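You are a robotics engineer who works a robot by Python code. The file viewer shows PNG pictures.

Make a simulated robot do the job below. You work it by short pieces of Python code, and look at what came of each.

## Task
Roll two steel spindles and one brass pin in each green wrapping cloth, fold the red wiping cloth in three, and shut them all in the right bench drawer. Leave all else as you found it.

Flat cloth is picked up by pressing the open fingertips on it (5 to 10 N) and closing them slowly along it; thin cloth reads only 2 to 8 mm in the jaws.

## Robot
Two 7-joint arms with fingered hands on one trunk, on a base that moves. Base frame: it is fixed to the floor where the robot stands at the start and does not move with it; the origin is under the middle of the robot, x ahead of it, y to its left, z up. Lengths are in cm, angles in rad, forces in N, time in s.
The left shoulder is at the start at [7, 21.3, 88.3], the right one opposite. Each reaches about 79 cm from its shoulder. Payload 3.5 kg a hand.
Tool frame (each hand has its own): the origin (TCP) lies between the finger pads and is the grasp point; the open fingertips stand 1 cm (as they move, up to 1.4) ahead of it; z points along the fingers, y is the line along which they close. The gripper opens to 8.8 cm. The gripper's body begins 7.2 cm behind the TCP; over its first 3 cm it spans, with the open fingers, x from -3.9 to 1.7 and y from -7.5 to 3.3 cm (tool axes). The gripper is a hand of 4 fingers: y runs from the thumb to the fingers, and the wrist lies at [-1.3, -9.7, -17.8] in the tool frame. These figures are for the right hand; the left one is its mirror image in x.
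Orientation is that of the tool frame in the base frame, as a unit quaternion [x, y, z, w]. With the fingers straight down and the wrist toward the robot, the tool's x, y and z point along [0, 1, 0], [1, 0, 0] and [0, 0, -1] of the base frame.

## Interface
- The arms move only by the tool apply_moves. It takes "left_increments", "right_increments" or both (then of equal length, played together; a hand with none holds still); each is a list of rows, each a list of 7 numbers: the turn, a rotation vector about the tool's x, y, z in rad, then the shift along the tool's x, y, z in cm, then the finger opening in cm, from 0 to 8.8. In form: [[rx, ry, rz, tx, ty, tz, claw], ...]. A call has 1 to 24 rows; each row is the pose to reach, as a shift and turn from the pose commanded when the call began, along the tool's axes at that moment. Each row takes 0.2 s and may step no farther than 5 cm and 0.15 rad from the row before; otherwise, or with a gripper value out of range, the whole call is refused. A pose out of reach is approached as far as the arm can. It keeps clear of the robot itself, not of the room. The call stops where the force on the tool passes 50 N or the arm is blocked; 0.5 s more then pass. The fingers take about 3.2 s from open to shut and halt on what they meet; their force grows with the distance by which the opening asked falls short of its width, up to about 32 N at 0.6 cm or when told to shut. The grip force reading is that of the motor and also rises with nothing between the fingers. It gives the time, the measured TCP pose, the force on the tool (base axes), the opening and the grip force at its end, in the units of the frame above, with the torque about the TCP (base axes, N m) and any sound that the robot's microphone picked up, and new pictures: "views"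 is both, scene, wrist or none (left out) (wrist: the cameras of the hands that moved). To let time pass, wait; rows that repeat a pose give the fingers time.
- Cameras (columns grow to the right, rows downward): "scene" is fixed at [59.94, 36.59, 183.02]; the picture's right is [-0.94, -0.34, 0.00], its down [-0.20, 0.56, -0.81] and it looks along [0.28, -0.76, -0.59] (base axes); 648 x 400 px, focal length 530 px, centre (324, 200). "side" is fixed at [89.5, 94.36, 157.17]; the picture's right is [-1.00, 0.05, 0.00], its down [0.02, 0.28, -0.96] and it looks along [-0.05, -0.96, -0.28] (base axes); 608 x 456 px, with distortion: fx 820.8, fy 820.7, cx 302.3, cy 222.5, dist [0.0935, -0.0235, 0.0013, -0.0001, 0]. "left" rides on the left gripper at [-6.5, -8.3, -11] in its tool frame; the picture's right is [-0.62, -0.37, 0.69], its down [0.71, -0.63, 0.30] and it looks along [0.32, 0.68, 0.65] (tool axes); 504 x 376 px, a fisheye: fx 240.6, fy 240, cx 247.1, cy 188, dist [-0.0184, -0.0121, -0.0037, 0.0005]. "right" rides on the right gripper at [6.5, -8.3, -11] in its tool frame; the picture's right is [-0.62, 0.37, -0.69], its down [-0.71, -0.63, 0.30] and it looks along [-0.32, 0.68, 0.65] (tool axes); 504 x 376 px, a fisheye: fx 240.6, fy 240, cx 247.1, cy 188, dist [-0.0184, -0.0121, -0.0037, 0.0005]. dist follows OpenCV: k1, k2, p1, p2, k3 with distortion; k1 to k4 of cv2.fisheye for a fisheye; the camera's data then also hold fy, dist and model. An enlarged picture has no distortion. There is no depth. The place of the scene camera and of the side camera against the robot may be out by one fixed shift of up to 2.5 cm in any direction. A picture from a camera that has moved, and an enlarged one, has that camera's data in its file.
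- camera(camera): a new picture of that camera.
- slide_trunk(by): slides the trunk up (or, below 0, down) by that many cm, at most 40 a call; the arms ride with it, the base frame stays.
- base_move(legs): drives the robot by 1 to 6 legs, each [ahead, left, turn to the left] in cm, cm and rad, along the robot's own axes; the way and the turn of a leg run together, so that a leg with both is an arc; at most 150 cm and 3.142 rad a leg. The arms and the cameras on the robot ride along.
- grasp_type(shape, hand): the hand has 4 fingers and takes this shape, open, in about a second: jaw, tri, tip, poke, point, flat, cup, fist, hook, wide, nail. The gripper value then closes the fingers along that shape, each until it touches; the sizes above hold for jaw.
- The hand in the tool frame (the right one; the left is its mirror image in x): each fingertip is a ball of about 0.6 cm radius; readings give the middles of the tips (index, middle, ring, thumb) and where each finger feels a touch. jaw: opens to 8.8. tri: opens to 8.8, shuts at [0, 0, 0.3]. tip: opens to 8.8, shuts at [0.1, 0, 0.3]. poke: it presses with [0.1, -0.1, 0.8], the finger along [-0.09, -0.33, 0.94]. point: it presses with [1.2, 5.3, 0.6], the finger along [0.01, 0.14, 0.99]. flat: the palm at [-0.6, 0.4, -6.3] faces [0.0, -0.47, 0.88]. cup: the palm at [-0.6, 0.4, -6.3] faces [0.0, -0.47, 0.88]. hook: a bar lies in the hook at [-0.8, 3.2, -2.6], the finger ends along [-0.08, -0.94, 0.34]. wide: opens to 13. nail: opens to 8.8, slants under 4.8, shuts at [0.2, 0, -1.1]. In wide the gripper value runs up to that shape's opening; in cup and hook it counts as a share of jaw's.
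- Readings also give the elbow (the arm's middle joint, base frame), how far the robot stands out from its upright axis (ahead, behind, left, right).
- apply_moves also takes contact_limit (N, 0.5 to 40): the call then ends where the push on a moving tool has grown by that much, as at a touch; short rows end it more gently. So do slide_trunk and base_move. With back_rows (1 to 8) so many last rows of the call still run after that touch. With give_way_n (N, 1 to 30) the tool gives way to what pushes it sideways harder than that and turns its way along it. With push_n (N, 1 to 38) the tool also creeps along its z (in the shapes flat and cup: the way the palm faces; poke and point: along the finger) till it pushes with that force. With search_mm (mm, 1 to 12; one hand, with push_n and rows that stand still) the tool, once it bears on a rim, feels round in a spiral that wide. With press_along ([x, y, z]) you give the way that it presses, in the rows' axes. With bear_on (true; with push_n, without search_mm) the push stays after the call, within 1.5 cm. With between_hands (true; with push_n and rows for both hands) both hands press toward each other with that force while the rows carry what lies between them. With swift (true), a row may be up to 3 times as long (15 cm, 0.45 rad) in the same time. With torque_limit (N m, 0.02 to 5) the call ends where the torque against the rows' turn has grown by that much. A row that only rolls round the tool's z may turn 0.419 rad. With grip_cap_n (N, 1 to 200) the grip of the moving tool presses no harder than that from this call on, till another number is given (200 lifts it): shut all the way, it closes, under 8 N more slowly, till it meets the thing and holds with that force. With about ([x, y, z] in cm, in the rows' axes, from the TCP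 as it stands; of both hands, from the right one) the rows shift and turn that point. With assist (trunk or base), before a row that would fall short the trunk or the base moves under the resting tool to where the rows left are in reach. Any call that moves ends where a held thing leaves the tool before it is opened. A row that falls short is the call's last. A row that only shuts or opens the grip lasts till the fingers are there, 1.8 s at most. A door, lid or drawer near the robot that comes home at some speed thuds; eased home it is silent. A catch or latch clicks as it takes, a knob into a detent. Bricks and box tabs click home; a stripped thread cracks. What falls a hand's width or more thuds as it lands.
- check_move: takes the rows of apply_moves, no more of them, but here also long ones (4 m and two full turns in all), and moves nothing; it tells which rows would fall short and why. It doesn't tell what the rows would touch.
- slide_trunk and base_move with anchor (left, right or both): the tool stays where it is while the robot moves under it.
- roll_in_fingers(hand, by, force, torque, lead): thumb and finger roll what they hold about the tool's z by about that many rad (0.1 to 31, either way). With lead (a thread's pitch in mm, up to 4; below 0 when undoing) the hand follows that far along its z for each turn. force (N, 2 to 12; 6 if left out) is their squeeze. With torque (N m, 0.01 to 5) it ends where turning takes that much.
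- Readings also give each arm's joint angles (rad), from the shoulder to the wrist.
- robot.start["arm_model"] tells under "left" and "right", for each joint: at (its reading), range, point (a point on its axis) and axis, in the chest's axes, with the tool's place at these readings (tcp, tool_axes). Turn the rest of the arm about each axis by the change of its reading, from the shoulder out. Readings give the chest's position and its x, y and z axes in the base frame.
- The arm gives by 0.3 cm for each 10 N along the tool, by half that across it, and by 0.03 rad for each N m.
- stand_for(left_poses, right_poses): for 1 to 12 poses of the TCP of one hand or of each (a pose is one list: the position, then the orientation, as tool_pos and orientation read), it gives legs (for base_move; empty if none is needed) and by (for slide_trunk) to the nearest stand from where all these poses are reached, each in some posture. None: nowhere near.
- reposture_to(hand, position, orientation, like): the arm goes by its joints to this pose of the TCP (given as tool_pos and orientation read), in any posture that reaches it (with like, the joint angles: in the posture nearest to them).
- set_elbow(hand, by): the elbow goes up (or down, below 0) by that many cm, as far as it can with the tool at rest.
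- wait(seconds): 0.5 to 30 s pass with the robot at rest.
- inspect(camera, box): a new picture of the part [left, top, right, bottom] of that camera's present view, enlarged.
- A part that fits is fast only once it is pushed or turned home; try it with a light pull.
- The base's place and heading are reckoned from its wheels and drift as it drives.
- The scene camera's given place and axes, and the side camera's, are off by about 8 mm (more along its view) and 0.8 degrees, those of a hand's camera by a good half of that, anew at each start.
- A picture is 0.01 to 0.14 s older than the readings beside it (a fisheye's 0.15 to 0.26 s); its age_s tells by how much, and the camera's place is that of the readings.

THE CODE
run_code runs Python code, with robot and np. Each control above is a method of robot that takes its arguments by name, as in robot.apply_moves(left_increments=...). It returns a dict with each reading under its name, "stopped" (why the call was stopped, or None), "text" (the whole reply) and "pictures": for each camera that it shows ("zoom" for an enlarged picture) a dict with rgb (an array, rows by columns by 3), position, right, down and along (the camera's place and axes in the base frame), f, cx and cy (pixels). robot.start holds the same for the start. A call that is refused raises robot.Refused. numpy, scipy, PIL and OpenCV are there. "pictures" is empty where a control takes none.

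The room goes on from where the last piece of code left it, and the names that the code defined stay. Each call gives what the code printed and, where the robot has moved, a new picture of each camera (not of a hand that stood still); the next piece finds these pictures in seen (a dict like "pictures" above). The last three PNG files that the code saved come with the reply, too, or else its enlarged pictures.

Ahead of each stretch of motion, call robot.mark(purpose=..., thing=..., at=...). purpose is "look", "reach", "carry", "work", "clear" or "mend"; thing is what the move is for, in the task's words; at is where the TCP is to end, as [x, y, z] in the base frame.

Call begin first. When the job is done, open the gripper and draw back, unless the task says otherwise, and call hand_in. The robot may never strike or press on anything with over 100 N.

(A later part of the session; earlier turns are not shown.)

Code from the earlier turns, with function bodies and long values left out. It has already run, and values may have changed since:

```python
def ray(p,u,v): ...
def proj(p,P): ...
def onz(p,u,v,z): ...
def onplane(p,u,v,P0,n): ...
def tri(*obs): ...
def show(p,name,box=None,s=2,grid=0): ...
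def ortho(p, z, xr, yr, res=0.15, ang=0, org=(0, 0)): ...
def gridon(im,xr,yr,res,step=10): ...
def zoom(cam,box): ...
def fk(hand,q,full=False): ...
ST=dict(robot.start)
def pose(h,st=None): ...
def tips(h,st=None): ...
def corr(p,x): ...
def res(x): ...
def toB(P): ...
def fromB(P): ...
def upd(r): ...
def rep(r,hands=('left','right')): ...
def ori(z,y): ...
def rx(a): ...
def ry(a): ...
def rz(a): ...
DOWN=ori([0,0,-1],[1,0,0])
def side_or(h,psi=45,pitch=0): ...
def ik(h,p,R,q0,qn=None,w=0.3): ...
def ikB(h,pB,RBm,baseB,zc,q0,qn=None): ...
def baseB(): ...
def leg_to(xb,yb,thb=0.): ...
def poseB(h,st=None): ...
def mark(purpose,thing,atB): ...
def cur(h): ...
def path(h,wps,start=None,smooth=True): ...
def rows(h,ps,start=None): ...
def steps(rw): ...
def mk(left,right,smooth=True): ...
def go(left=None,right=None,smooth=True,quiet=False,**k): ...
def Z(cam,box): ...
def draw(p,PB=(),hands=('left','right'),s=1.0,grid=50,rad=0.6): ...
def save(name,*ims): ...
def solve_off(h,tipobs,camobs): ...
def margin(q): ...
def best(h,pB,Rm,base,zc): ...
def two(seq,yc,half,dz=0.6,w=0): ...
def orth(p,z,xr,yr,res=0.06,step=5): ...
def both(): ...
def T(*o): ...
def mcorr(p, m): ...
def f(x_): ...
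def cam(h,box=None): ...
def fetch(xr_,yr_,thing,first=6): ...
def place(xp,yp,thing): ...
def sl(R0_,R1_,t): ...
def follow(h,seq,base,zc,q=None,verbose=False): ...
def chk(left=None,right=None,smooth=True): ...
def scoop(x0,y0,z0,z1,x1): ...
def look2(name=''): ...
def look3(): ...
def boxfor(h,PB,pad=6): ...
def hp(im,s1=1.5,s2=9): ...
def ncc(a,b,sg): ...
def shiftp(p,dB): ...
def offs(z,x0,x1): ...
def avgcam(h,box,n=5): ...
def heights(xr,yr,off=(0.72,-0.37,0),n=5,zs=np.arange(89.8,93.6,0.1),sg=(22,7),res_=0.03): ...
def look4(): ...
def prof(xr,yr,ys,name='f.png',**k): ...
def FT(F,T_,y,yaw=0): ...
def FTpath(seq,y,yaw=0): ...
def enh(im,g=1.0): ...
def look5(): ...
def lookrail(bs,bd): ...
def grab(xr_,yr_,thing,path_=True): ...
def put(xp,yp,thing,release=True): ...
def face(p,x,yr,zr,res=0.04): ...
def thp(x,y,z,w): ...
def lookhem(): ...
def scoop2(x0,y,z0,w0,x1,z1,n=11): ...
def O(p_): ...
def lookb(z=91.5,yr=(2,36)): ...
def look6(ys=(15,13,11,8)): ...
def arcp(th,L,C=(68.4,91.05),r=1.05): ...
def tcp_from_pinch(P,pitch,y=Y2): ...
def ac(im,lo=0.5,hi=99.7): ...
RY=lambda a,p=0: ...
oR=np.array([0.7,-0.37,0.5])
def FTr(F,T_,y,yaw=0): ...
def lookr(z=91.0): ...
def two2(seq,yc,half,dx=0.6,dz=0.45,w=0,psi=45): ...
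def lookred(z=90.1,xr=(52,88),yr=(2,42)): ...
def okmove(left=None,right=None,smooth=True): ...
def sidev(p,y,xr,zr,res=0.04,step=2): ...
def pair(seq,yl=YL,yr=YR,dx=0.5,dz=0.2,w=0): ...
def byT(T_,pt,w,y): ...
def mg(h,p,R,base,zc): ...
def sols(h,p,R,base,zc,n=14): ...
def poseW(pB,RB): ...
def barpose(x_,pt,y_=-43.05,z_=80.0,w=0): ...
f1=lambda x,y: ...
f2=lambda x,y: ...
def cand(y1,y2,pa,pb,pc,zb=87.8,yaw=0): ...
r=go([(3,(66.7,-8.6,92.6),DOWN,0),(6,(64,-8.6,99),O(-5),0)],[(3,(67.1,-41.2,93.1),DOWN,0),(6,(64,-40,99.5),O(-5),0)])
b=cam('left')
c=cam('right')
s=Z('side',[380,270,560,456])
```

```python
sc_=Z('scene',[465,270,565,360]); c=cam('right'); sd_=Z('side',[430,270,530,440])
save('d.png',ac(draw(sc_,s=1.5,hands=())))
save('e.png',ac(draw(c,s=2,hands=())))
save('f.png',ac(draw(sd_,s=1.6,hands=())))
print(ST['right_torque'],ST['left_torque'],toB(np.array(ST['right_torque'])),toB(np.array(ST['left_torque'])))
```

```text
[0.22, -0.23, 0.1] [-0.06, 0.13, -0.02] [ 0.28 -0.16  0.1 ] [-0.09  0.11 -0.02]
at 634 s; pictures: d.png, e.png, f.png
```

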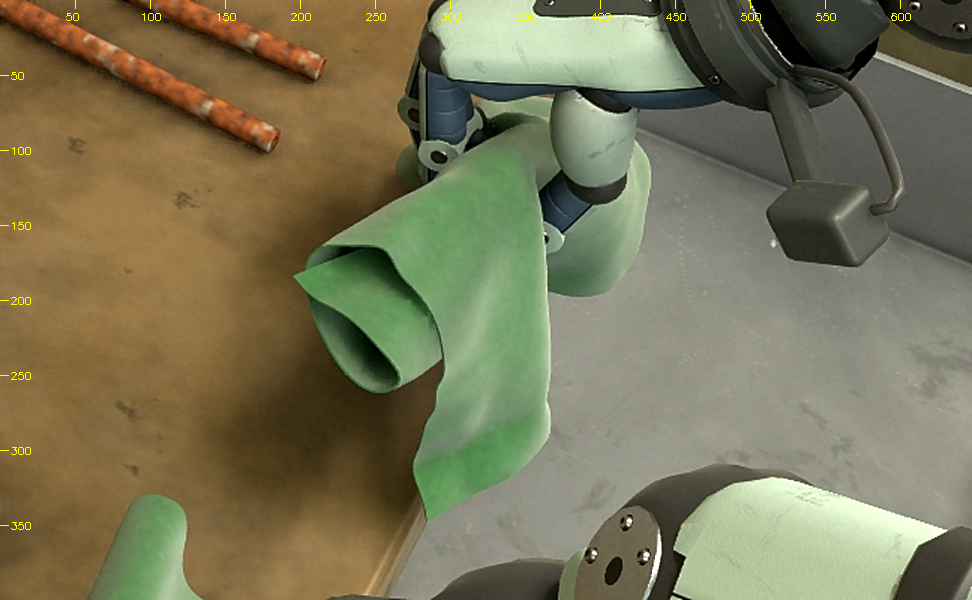

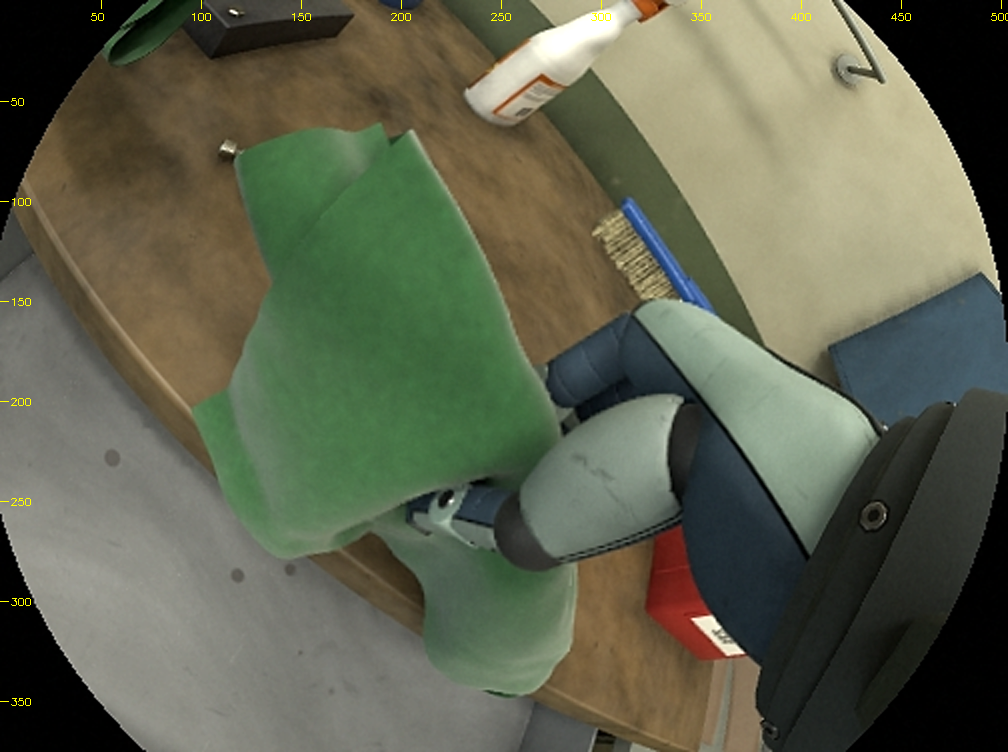

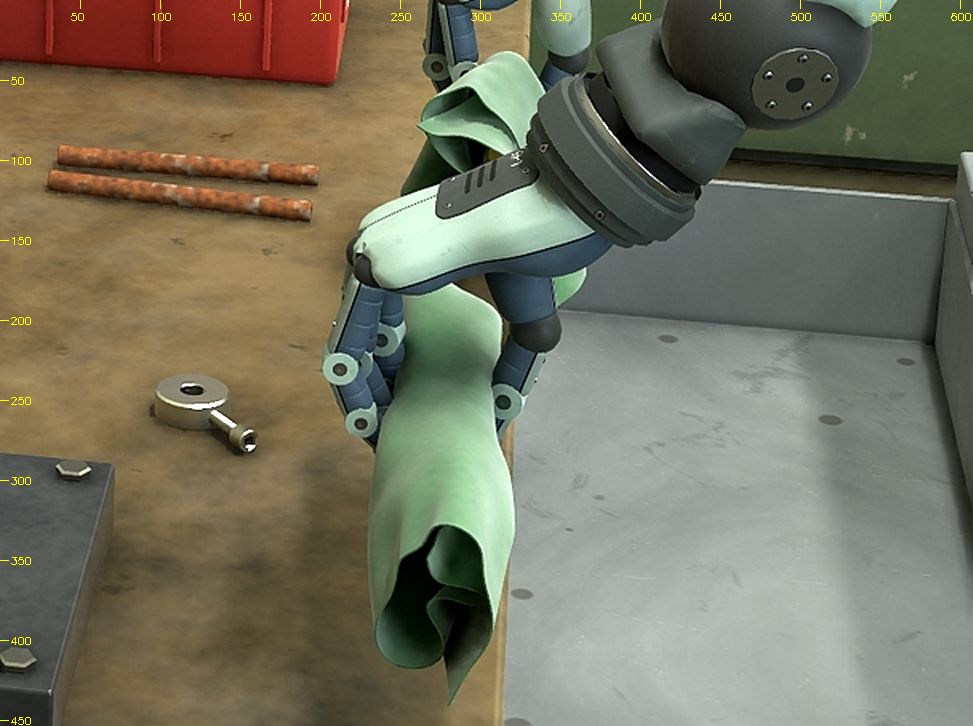

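```python
cs=shiftp(c,-oR)
print('corner',T((cs,191,62),(sc_,196,183)),T((sc_,196,183),(sd_,260,78)))
print('tail corner',T((cs,96,204),(sc_,285,347)))
print('bottom',T((cs,117,80),(sc_,255,260)))
print('top',T((cs,206,65),(sc_,218,163)))
print('tail mid',T((cs,140,277),(sc_,366,285)))
print('right lobe',T((cs,262,345),(sc_,400,195)))
print(cur('right')[0]-oR)
```

```text
corner (array([ 65.07, -30.42, 102.47]), [0.25, 0.25]) (array([ 65.36, -31.22, 101.97]), [0.03, 0.03])
tail corner (array([ 59.76, -32.2 ,  93.45]), [0.14, 0.14])
bottom (array([ 61.44, -29.1 , 101.06]), [0.14, 0.14])
top (array([ 64.53, -31.27, 103.34]), [0.29, 0.29])
tail mid (array([ 57.8 , -37.12,  94.6 ]), [0.17, 0.17])
right lobe (array([ 57.44, -41.91,  98.71]), [1.74, 1.74])
[ 63.08 -39.71  98.39]
at 634 s; pictures: none, as the robot has not moved
```

```python
mark('carry','green wrapping cloth roll (second)',(47,-29.5,76))
W=[(5,(56.5,-35,97),O(-12),0),(5,(55,-30.5,88),O(-20),0),(6,(56.8,-29.5,79.6),O(-24),0)]
if okmove(None,W):
    r=go(None,W)
c=cam('right'); b=cam('left'); sd_=Z('side',[440,300,608,456])
save('d.png',ac(draw(b,s=1.4,hands=())),ac(draw(c,s=1.4,hands=())))
save('e.png',ac(draw(sd_,s=1.3,hands=())),ac(Z('scene',[480,270,648,400])['rgb']))
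```

```text
t 637.9 stopped: None
right B [ 56.88 -29.48  79.55] z [ 0.4   0.   -0.92] y [0.92 0.   0.4 ] F [-1.82 -1.26 -6.9 ] w 0.0 gf 32.4 q [ 1.42 -0.21  0.52  1.36  0.72  1.03  0.2 ]
left_touch [[-0.73, 0.85, -1.42], None, None, [-0.23, -2.38, -1.71]]
right_touch [[0.67, 0.23, -1.19], [-1.17, -0.35, 0.23], None, [0.24, -1.48, -0.56]]
['left_touch: [[-0.73, 0.85, -1.42], -, -, [-0.23, -2.38, -1.71]]', 'right_touch: [[0.67, 0.23, -1.19], [-1.17, -0.35, 0.23], -, [0.24, -1.48, -0.56]]']
at 640 s; pictures: scene, right, side, d.png, e.png
```

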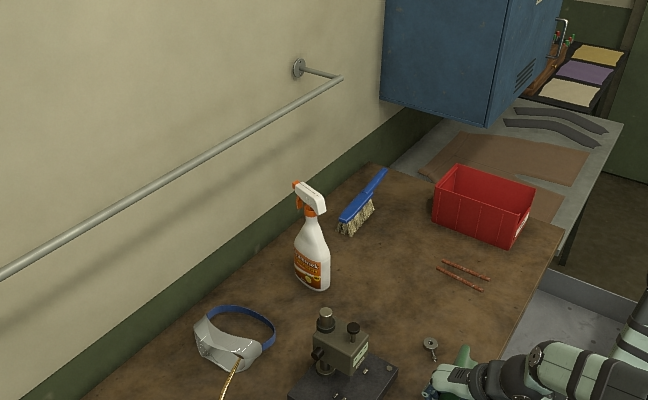

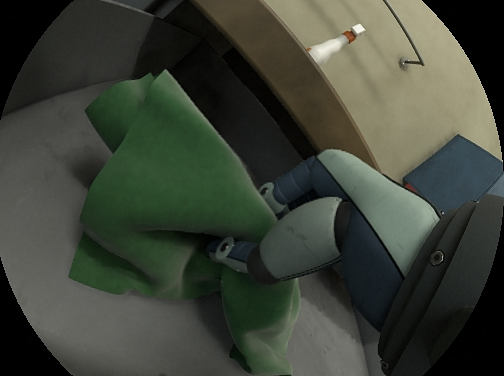

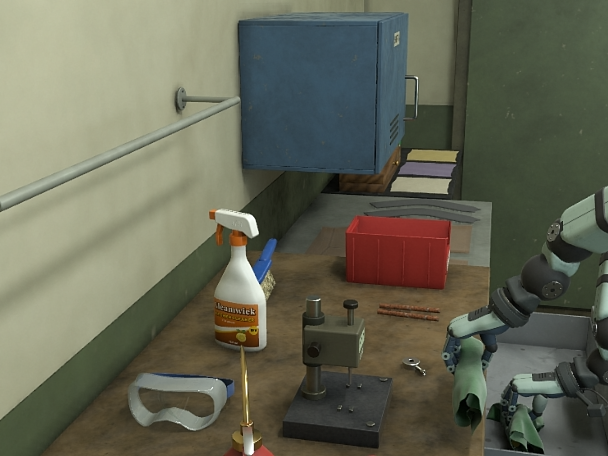

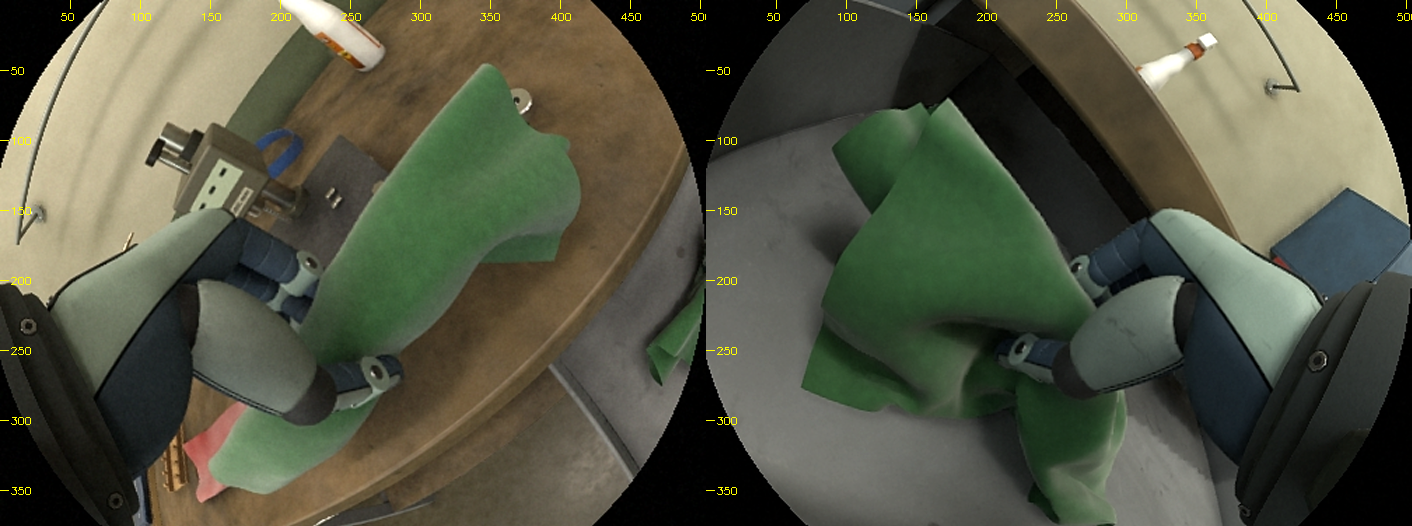

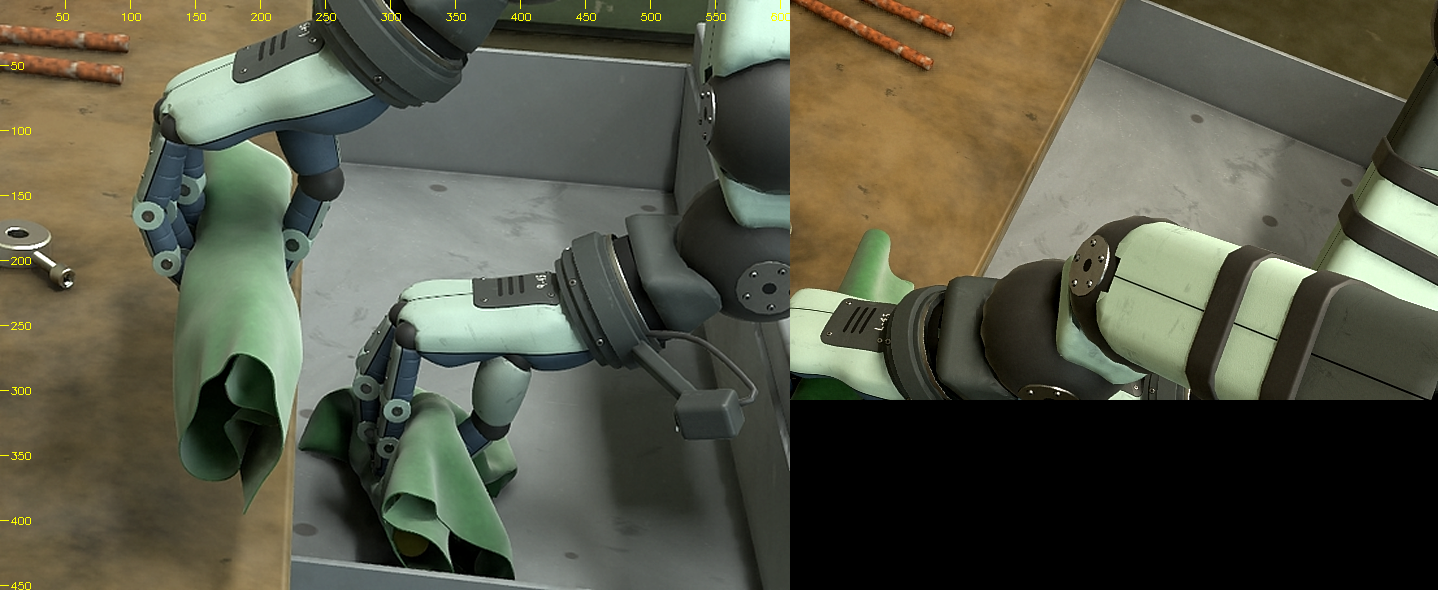

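```python
for uv in [(69,277),(120,293),(190,298),(232,355),(20,112),(120,83)]: print(uv,toB(onz(c,*uv,74.9)))
print(T((shiftp(c,-oR),69,277),(shiftp(b,(0,0,0)),468,275)),T((shiftp(c,-oR),69,277),(b,461,248)))
z1=cam('right',[40,150,300,376]); z2=cam('left',[400,170,504,300])
save('d.png',ac(draw(z1,s=1.5,hands=())),ac(draw(z2,s=1.3,hands=())))
save('e.png',orth(c,74.9,(44,68),(-46,-10),0.05,2))
```

```text
(69, 277) [ 49.81 -23.49  74.9 ]
(120, 293) [ 51.14 -26.15  74.9 ]
(190, 298) [ 54.04 -30.47  74.9 ]
(232, 355) [ 51.64 -35.05  74.9 ]
(20, 112) [ 54.05 -13.72  74.9 ]
(120, 83) [ 67.83 -13.46  74.9 ]
(array([ 52.93, -21.48,  64.85]), [2.07, 2.07]) (array([ 57.98, -23.47,  53.63]), [0.58, 0.58])
at 643 s; pictures: d.png, e.png
```

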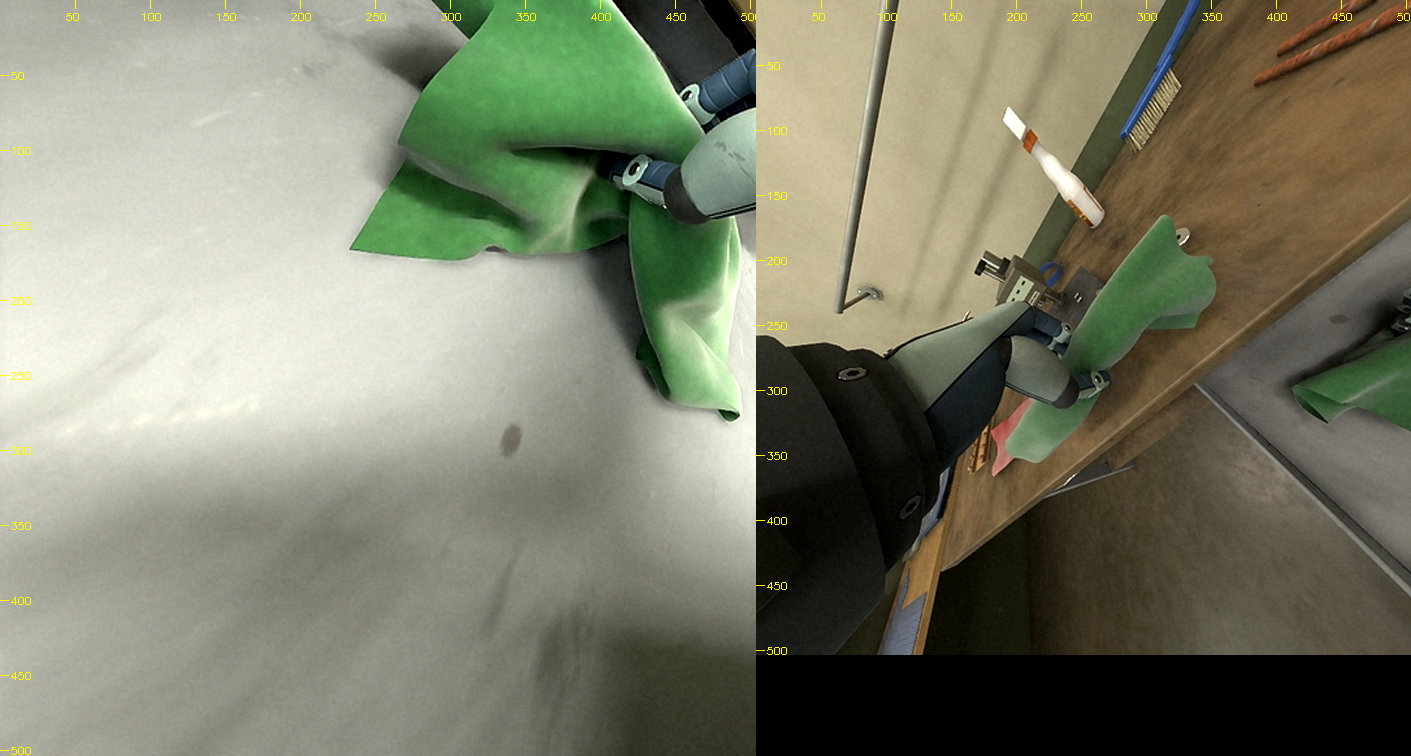

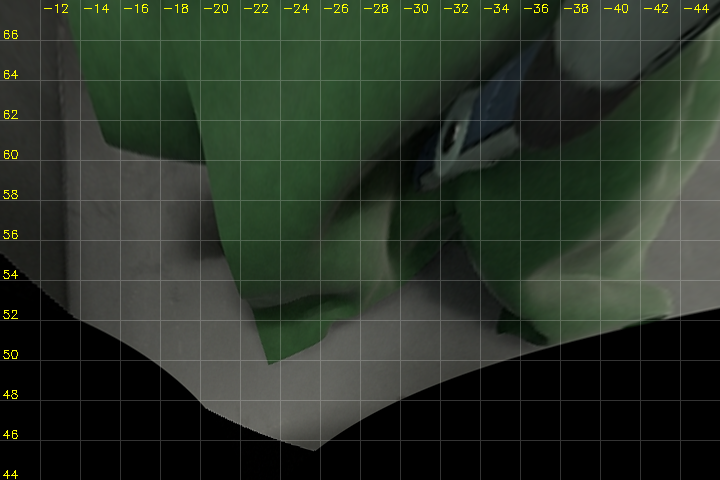

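```python
mark('carry','green wrapping cloth roll (second)',(46,-29,76.5))
W=[(5,(54.3,-29.3,82.3),O(-10),0),(5,(49.5,-29,81.8),O(8),0),(5,(45.8,-28.8,79.8),O(24),0)]
if okmove(None,W+[(4,(45.6,-28.8,76),O(26),0)]):
    r=go(None,W)
c=cam('right'); b=cam('left'); sd_=Z('side',[470,320,608,456])
save('d.png',ac(draw(c,s=1.6,hands=())),ac(draw(sd_,s=1.2,hands=())))
save('e.png',orth(c,74.9,(36,62),(-46,-10),0.05,2))
```

```text
t 647.1 stopped: None
right B [ 45.88 -28.71  79.79] z [-0.41 -0.   -0.91] y [ 0.91 -0.   -0.41] F [-0.2 -1.1 -6. ] w 0.0 gf 31.7 q [ 1.6  -0.07  0.73  1.5   0.73  0.15  0.03]
left_touch [[-0.79, 0.87, -1.45], None, None, [-0.16, -2.4, -1.68]]
right_touch [[0.58, 0.35, -1.89], [-1.21, -0.18, 0.2], None, [0.18, -1.29, -1.42]]
['left_touch: [[-0.79, 0.87, -1.45], -, -, [-0.16, -2.4, -1.68]]', 'right_touch: [[0.58, 0.35, -1.89], [-1.21, -0.18, 0.2], -, [0.18, -1.29, -1.42]]']
at 648 s; pictures: scene, right, side, d.png, e.png
```

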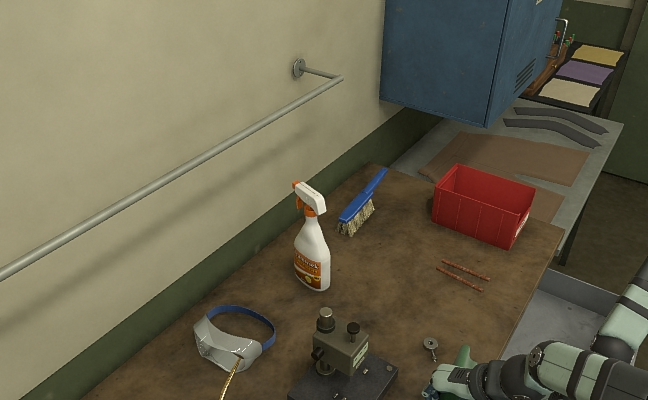

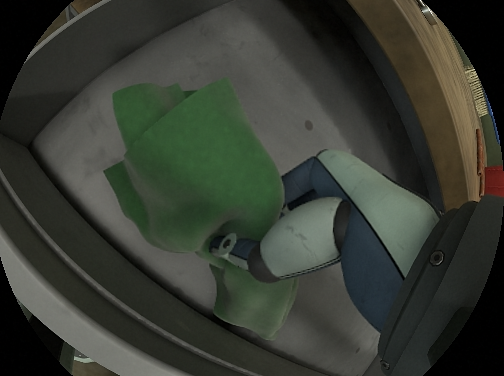

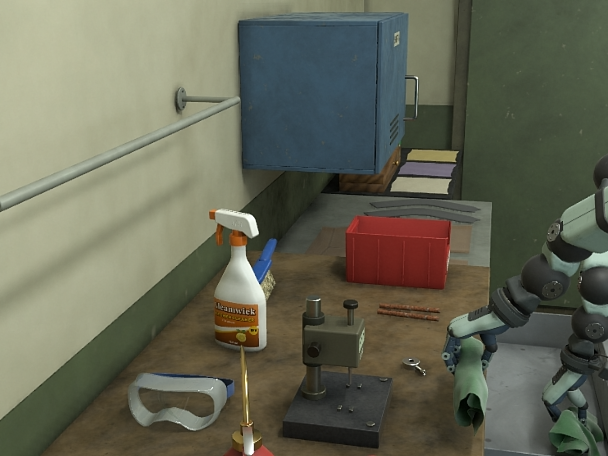

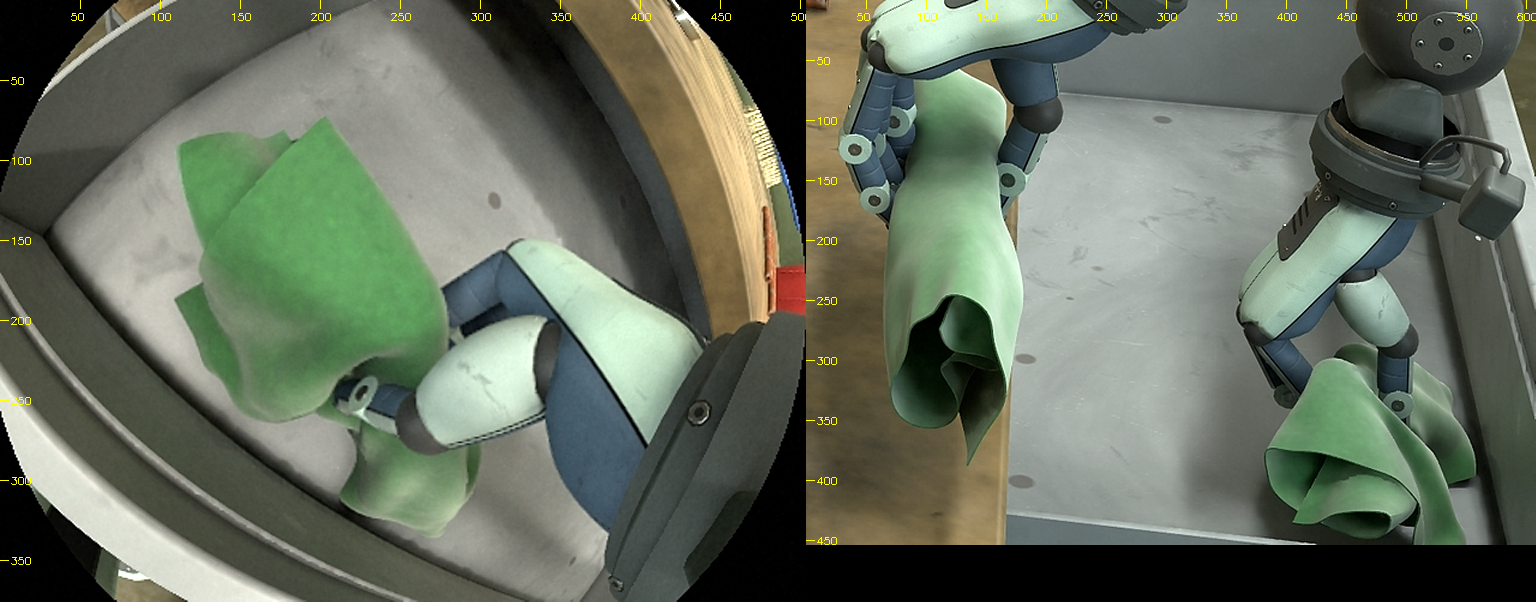

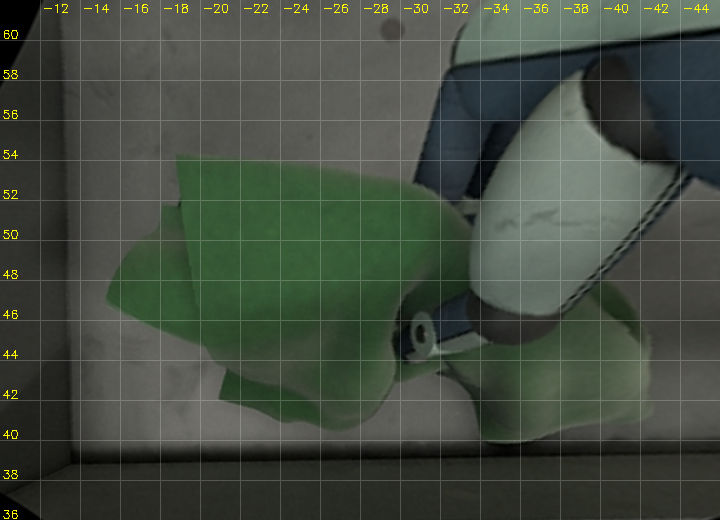

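```python
mark('mend','green wrapping cloth roll (second)',(57.3,-29,84))
W=[(4,(48.5,-28.9,83.2),O(8),0),(8,(57.3,-29,84.2),O(-33),0)]
if okmove(None,W):
    r=go(None,W)
c=cam('right'); b=cam('left'); sd_=Z('side',[470,320,608,456])
save('d.png',ac(draw(c,s=1.6,hands=())),ac(draw(sd_,s=1.2,hands=())))
save('e.png',sidev(shiftp(sd_,oR),-24,(38,66),(72,98),0.04))
```

```text
t 651.6 stopped: None
right B [ 57.21 -29.09  84.26] z [ 0.55 -0.01 -0.84] y [ 0.84 -0.    0.55] F [-0.46 -1.28 -5.  ] w 0.0 gf 31.7 q [ 1.43 -0.19  0.63  1.43  1.    1.24  0.37]
left_touch [[-0.75, 0.77, -1.35], None, None, [-0.24, -2.39, -1.58]]
right_touch [[0.65, -0.09, 0.82], None, None, [-0.02, -1.06, -1.78]]
['left_touch: [[-0.75, 0.77, -1.35], -, -, [-0.24, -2.39, -1.58]]', 'right_touch: [[0.65, -0.09, 0.82], -, -, [-0.02, -1.06, -1.78]]']
at 653 s; pictures: scene, right, side, d.png, e.png
```

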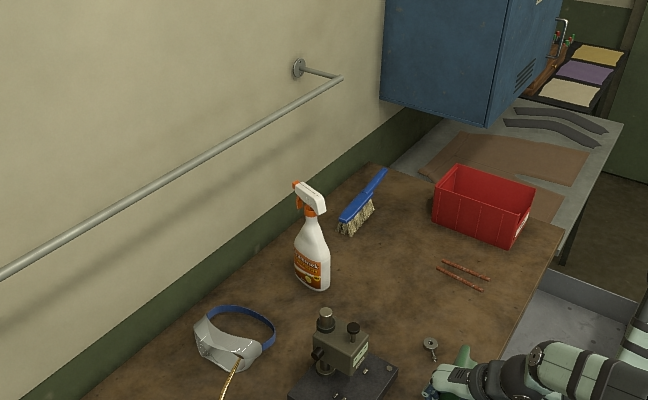

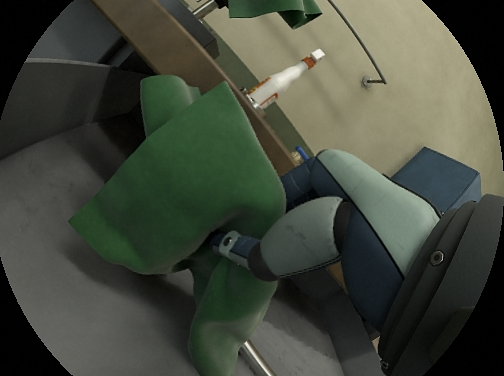

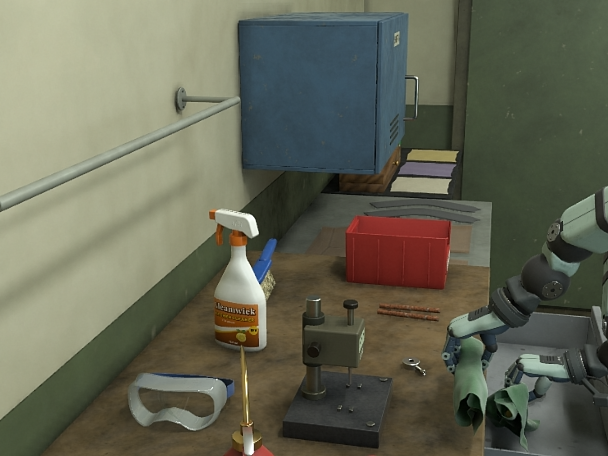

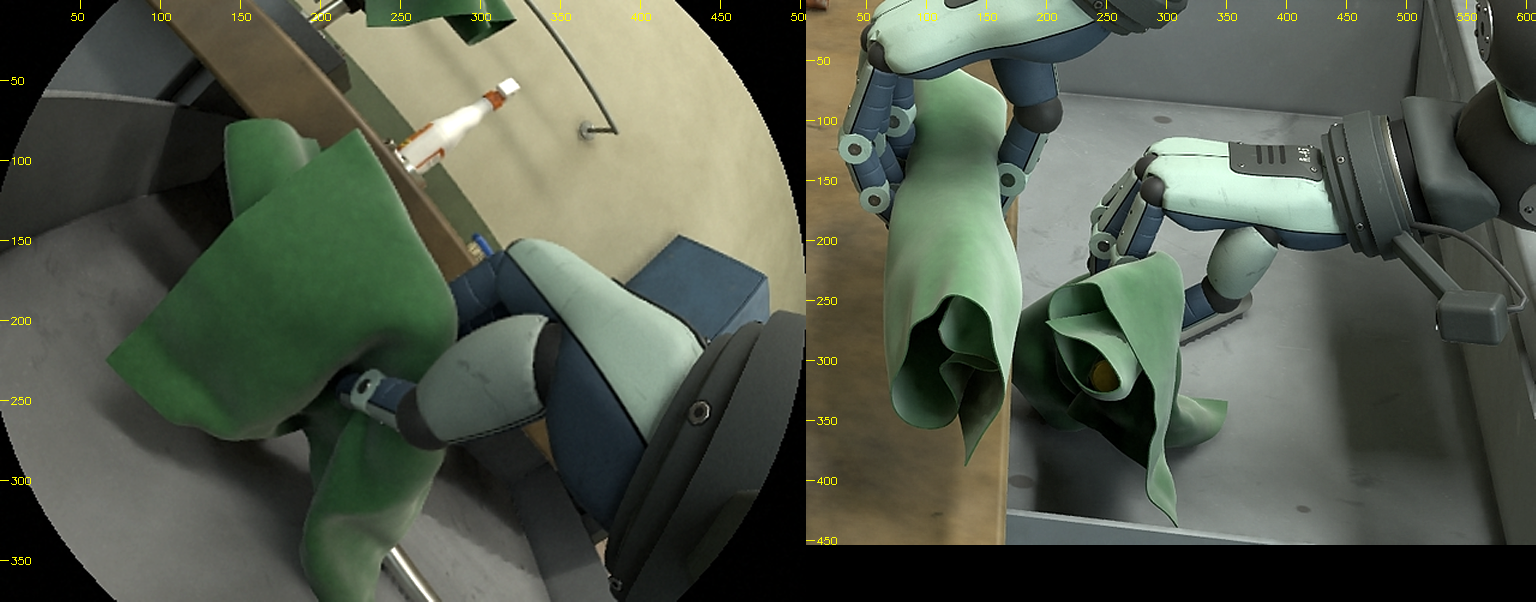

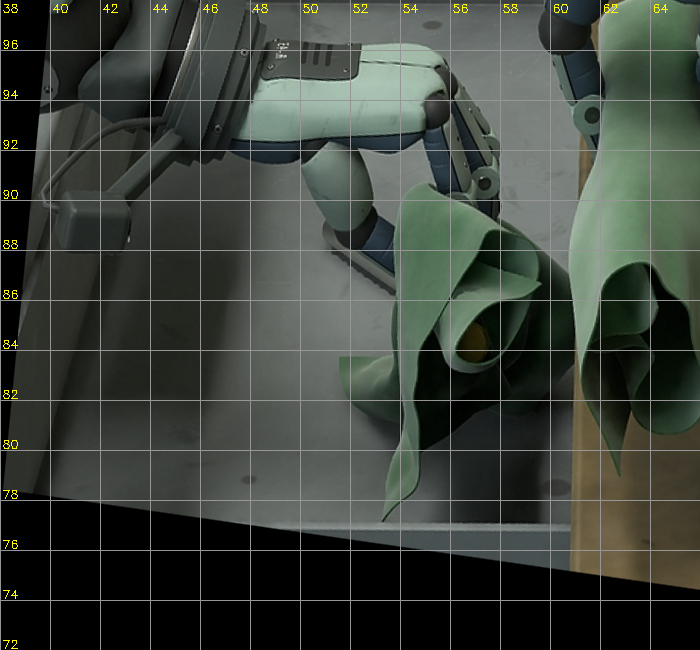

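```python
print(cur('right'),cur('left'),ST['time'])
c=cam('right'); z1=cam('right',[150,250,350,376]); sd_=Z('side',[470,370,560,456]); sc_=Z('scene',[490,270,648,400]); z2=cam('left',[420,170,504,300])
save('d.png',ac(draw(c,s=1.5,hands=())),ac(draw(z1,s=1.4,hands=())))
save('e.png',ac(draw(sd_,s=1.3,hands=())),ac(draw(sc_,s=1.2,hands=())))
save('f.png',ac(draw(cam('left'),s=2,hands=())))
```

```text
(array([ 57.21, -29.09,  84.26]), array([[ 0.  ,  0.84,  0.55],
       [ 1.  , -0.  , -0.01],
       [-0.  ,  0.55, -0.84]]), 0.0) (array([64.1 , -8.56, 98.66]), array([[ 0.  ,  1.  ,  0.08],
       [ 1.  , -0.  , -0.  ],
       [-0.  ,  0.08, -1.  ]]), 0.85) 651.6
at 653 s; pictures: d.png, e.png, f.png
```

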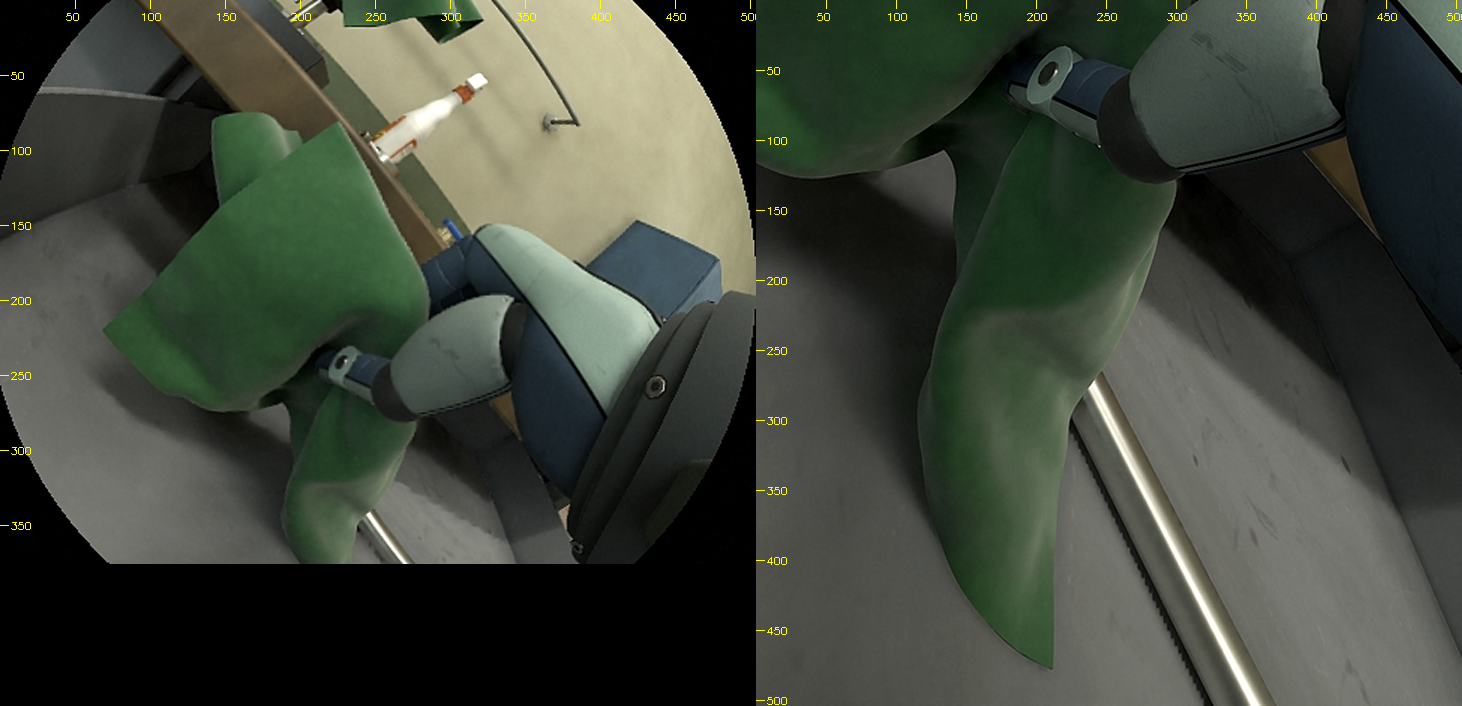

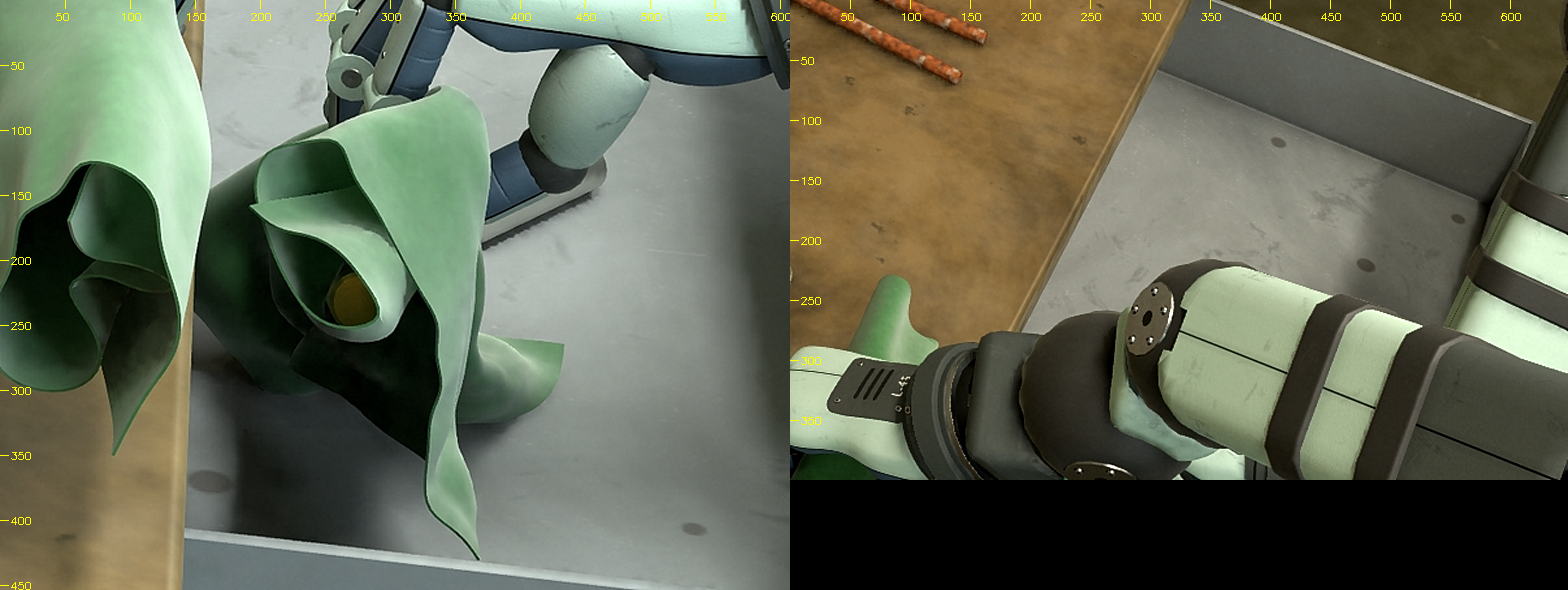

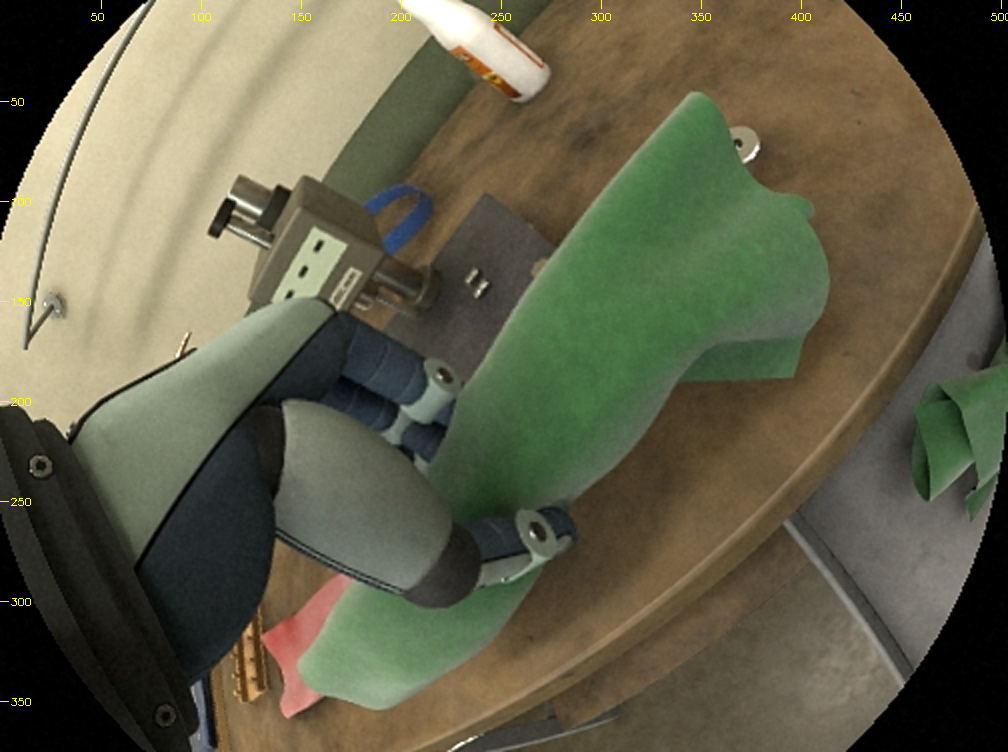

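```python
for uv in [(233,280),(290,395),(345,500)]: print(uv,toB(onz(z1,*uv,75.6)))
for uv in [(222,298),(318,500),(245,266),(370,500)]: print('edge',uv,toB(onz(z1,*uv,75.6)))
for uv in [(458,132),(372,174)]: print('side',uv,toB(onz(sd_,*uv,75.1))+oR)
print('brass end',T((sd_,272,228),(sd_,272,228.01)) if 0 else '', toB(onplane(sd_,272,228,fromB([0,-24,0]),fromB([0,1,0]))))
r=upd(robot.wait(seconds=0.5)) if 0 else None
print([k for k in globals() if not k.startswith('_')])
save('d.png',orth(c,75.6,(40,68),(-60,-14),0.05,2))
```

```text
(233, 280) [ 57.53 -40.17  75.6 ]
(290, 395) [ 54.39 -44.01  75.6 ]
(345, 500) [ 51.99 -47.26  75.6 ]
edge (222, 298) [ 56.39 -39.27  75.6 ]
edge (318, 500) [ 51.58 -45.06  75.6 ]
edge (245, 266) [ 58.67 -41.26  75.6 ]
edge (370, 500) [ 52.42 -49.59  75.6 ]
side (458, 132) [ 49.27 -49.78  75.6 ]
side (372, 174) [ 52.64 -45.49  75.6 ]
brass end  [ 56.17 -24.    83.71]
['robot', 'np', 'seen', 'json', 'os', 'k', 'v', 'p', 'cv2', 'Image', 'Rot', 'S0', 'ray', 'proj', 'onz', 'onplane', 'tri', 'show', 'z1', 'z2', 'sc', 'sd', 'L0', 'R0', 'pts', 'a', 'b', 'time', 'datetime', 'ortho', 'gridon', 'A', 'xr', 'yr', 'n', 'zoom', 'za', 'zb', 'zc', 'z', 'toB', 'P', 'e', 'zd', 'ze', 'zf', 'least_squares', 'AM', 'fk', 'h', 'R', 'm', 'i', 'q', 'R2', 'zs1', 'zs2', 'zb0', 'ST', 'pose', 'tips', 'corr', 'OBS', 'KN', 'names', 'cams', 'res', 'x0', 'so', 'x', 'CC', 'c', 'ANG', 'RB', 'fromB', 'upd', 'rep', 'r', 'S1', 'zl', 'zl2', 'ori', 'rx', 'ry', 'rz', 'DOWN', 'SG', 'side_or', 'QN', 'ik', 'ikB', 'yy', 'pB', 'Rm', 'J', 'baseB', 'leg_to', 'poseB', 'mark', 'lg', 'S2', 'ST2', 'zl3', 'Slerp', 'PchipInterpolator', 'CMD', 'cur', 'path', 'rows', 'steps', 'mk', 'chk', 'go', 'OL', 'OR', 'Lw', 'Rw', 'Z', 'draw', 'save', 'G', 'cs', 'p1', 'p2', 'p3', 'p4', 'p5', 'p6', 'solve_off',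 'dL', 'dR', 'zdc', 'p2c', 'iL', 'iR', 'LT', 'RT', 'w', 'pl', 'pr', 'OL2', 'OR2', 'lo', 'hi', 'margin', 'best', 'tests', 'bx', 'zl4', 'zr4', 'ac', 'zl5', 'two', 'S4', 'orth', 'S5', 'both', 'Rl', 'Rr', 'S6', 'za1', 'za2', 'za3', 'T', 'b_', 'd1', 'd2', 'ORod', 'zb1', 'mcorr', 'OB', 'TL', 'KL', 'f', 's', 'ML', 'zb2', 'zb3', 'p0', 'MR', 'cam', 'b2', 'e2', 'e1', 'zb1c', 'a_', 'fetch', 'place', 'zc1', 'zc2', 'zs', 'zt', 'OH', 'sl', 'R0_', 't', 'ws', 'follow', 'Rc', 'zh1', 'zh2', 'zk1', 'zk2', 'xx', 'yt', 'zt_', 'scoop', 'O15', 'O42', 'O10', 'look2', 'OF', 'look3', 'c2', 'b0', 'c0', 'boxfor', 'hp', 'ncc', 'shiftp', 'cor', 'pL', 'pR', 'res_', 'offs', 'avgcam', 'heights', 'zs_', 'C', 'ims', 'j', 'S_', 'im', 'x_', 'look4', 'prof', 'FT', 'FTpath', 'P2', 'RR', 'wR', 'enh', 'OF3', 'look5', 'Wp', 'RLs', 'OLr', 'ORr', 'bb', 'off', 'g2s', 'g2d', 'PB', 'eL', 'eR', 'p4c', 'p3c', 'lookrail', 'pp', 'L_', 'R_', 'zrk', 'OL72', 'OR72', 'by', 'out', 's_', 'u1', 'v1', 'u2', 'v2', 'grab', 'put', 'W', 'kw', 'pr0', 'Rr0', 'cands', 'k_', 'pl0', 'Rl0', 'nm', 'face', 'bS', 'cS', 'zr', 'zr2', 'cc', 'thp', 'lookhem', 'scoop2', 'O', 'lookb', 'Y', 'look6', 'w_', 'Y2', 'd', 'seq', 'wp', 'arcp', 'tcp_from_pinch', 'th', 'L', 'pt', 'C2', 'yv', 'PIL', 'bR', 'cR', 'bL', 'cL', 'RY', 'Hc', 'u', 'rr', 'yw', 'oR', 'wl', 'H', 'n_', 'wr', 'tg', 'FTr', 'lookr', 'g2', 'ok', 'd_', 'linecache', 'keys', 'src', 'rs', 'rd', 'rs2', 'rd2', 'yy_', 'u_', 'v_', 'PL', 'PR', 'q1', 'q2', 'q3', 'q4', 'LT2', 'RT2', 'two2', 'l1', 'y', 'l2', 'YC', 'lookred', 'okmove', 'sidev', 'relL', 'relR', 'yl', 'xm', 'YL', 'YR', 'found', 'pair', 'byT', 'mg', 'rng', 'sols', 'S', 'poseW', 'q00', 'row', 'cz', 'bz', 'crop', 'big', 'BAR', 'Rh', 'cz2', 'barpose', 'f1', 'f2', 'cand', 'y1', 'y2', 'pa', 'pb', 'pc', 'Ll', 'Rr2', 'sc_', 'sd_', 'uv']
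at 653 s; pictures: d.png
```

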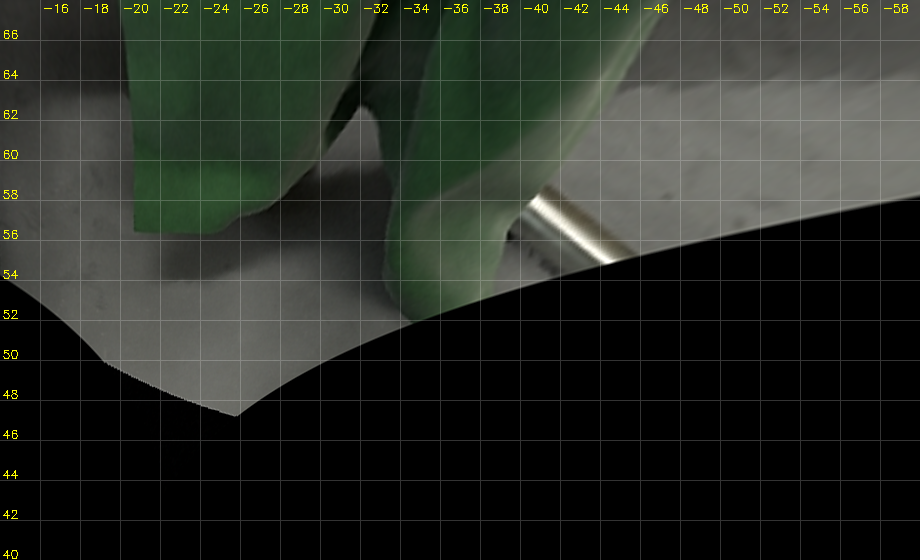

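```python
def plane2(p,a,b):
    o,d1=ray(p,*a); _,d2=ray(p,*b); n=np.cross(d1,d2); return o,n/np.linalg.norm(n)
z1s=shiftp(z1,-oR)
o1,n1=plane2(z1s,(233,282),(344,500)); o2,n2=plane2(sd_,(458,132),(372,174))
print('angle',np.degrees(np.arccos(abs(n1@n2))))
for uv in [(233,282),(290,395),(344,500)]:
    P=onplane(z1s,*uv,o2,n2); print(uv,toB(P),np.linalg.norm(P-o1))
for uv in [(458,132),(372,174)]: print(uv,toB(onplane(sd_,*uv,o1,n1)))
for a_,b_ in [((222,298),(247,268)),((318,500),(370,500))]:
    _,da=ray(z1,*a_); _,db=ray(z1,*b_); 
    print('half ang',np.arcsin(abs(da@n1))+np.arcsin(abs(db@n1)))
import linecache
ks=[k for k in linecache.cache if k.startswith('<')]; print(len(ks),ks[:3],ks[-3:])
```

```text
angle 10.145062232608987
(233, 282) [ 55.77 -38.49  76.08] 23.85067192763619
(290, 395) [ 52.98 -42.11  76.04] 25.315810265141504
(344, 500) [ 50.67 -44.87  76.14] 26.799260973910158
(458, 132) [ 48.72 -47.31  76.17]
(372, 174) [ 52.04 -43.16  76.13]
half ang 0.06348585508868403
half ang 0.06265734714799917
0 [] []
at 653 s; pictures: none, as the robot has not moved
```

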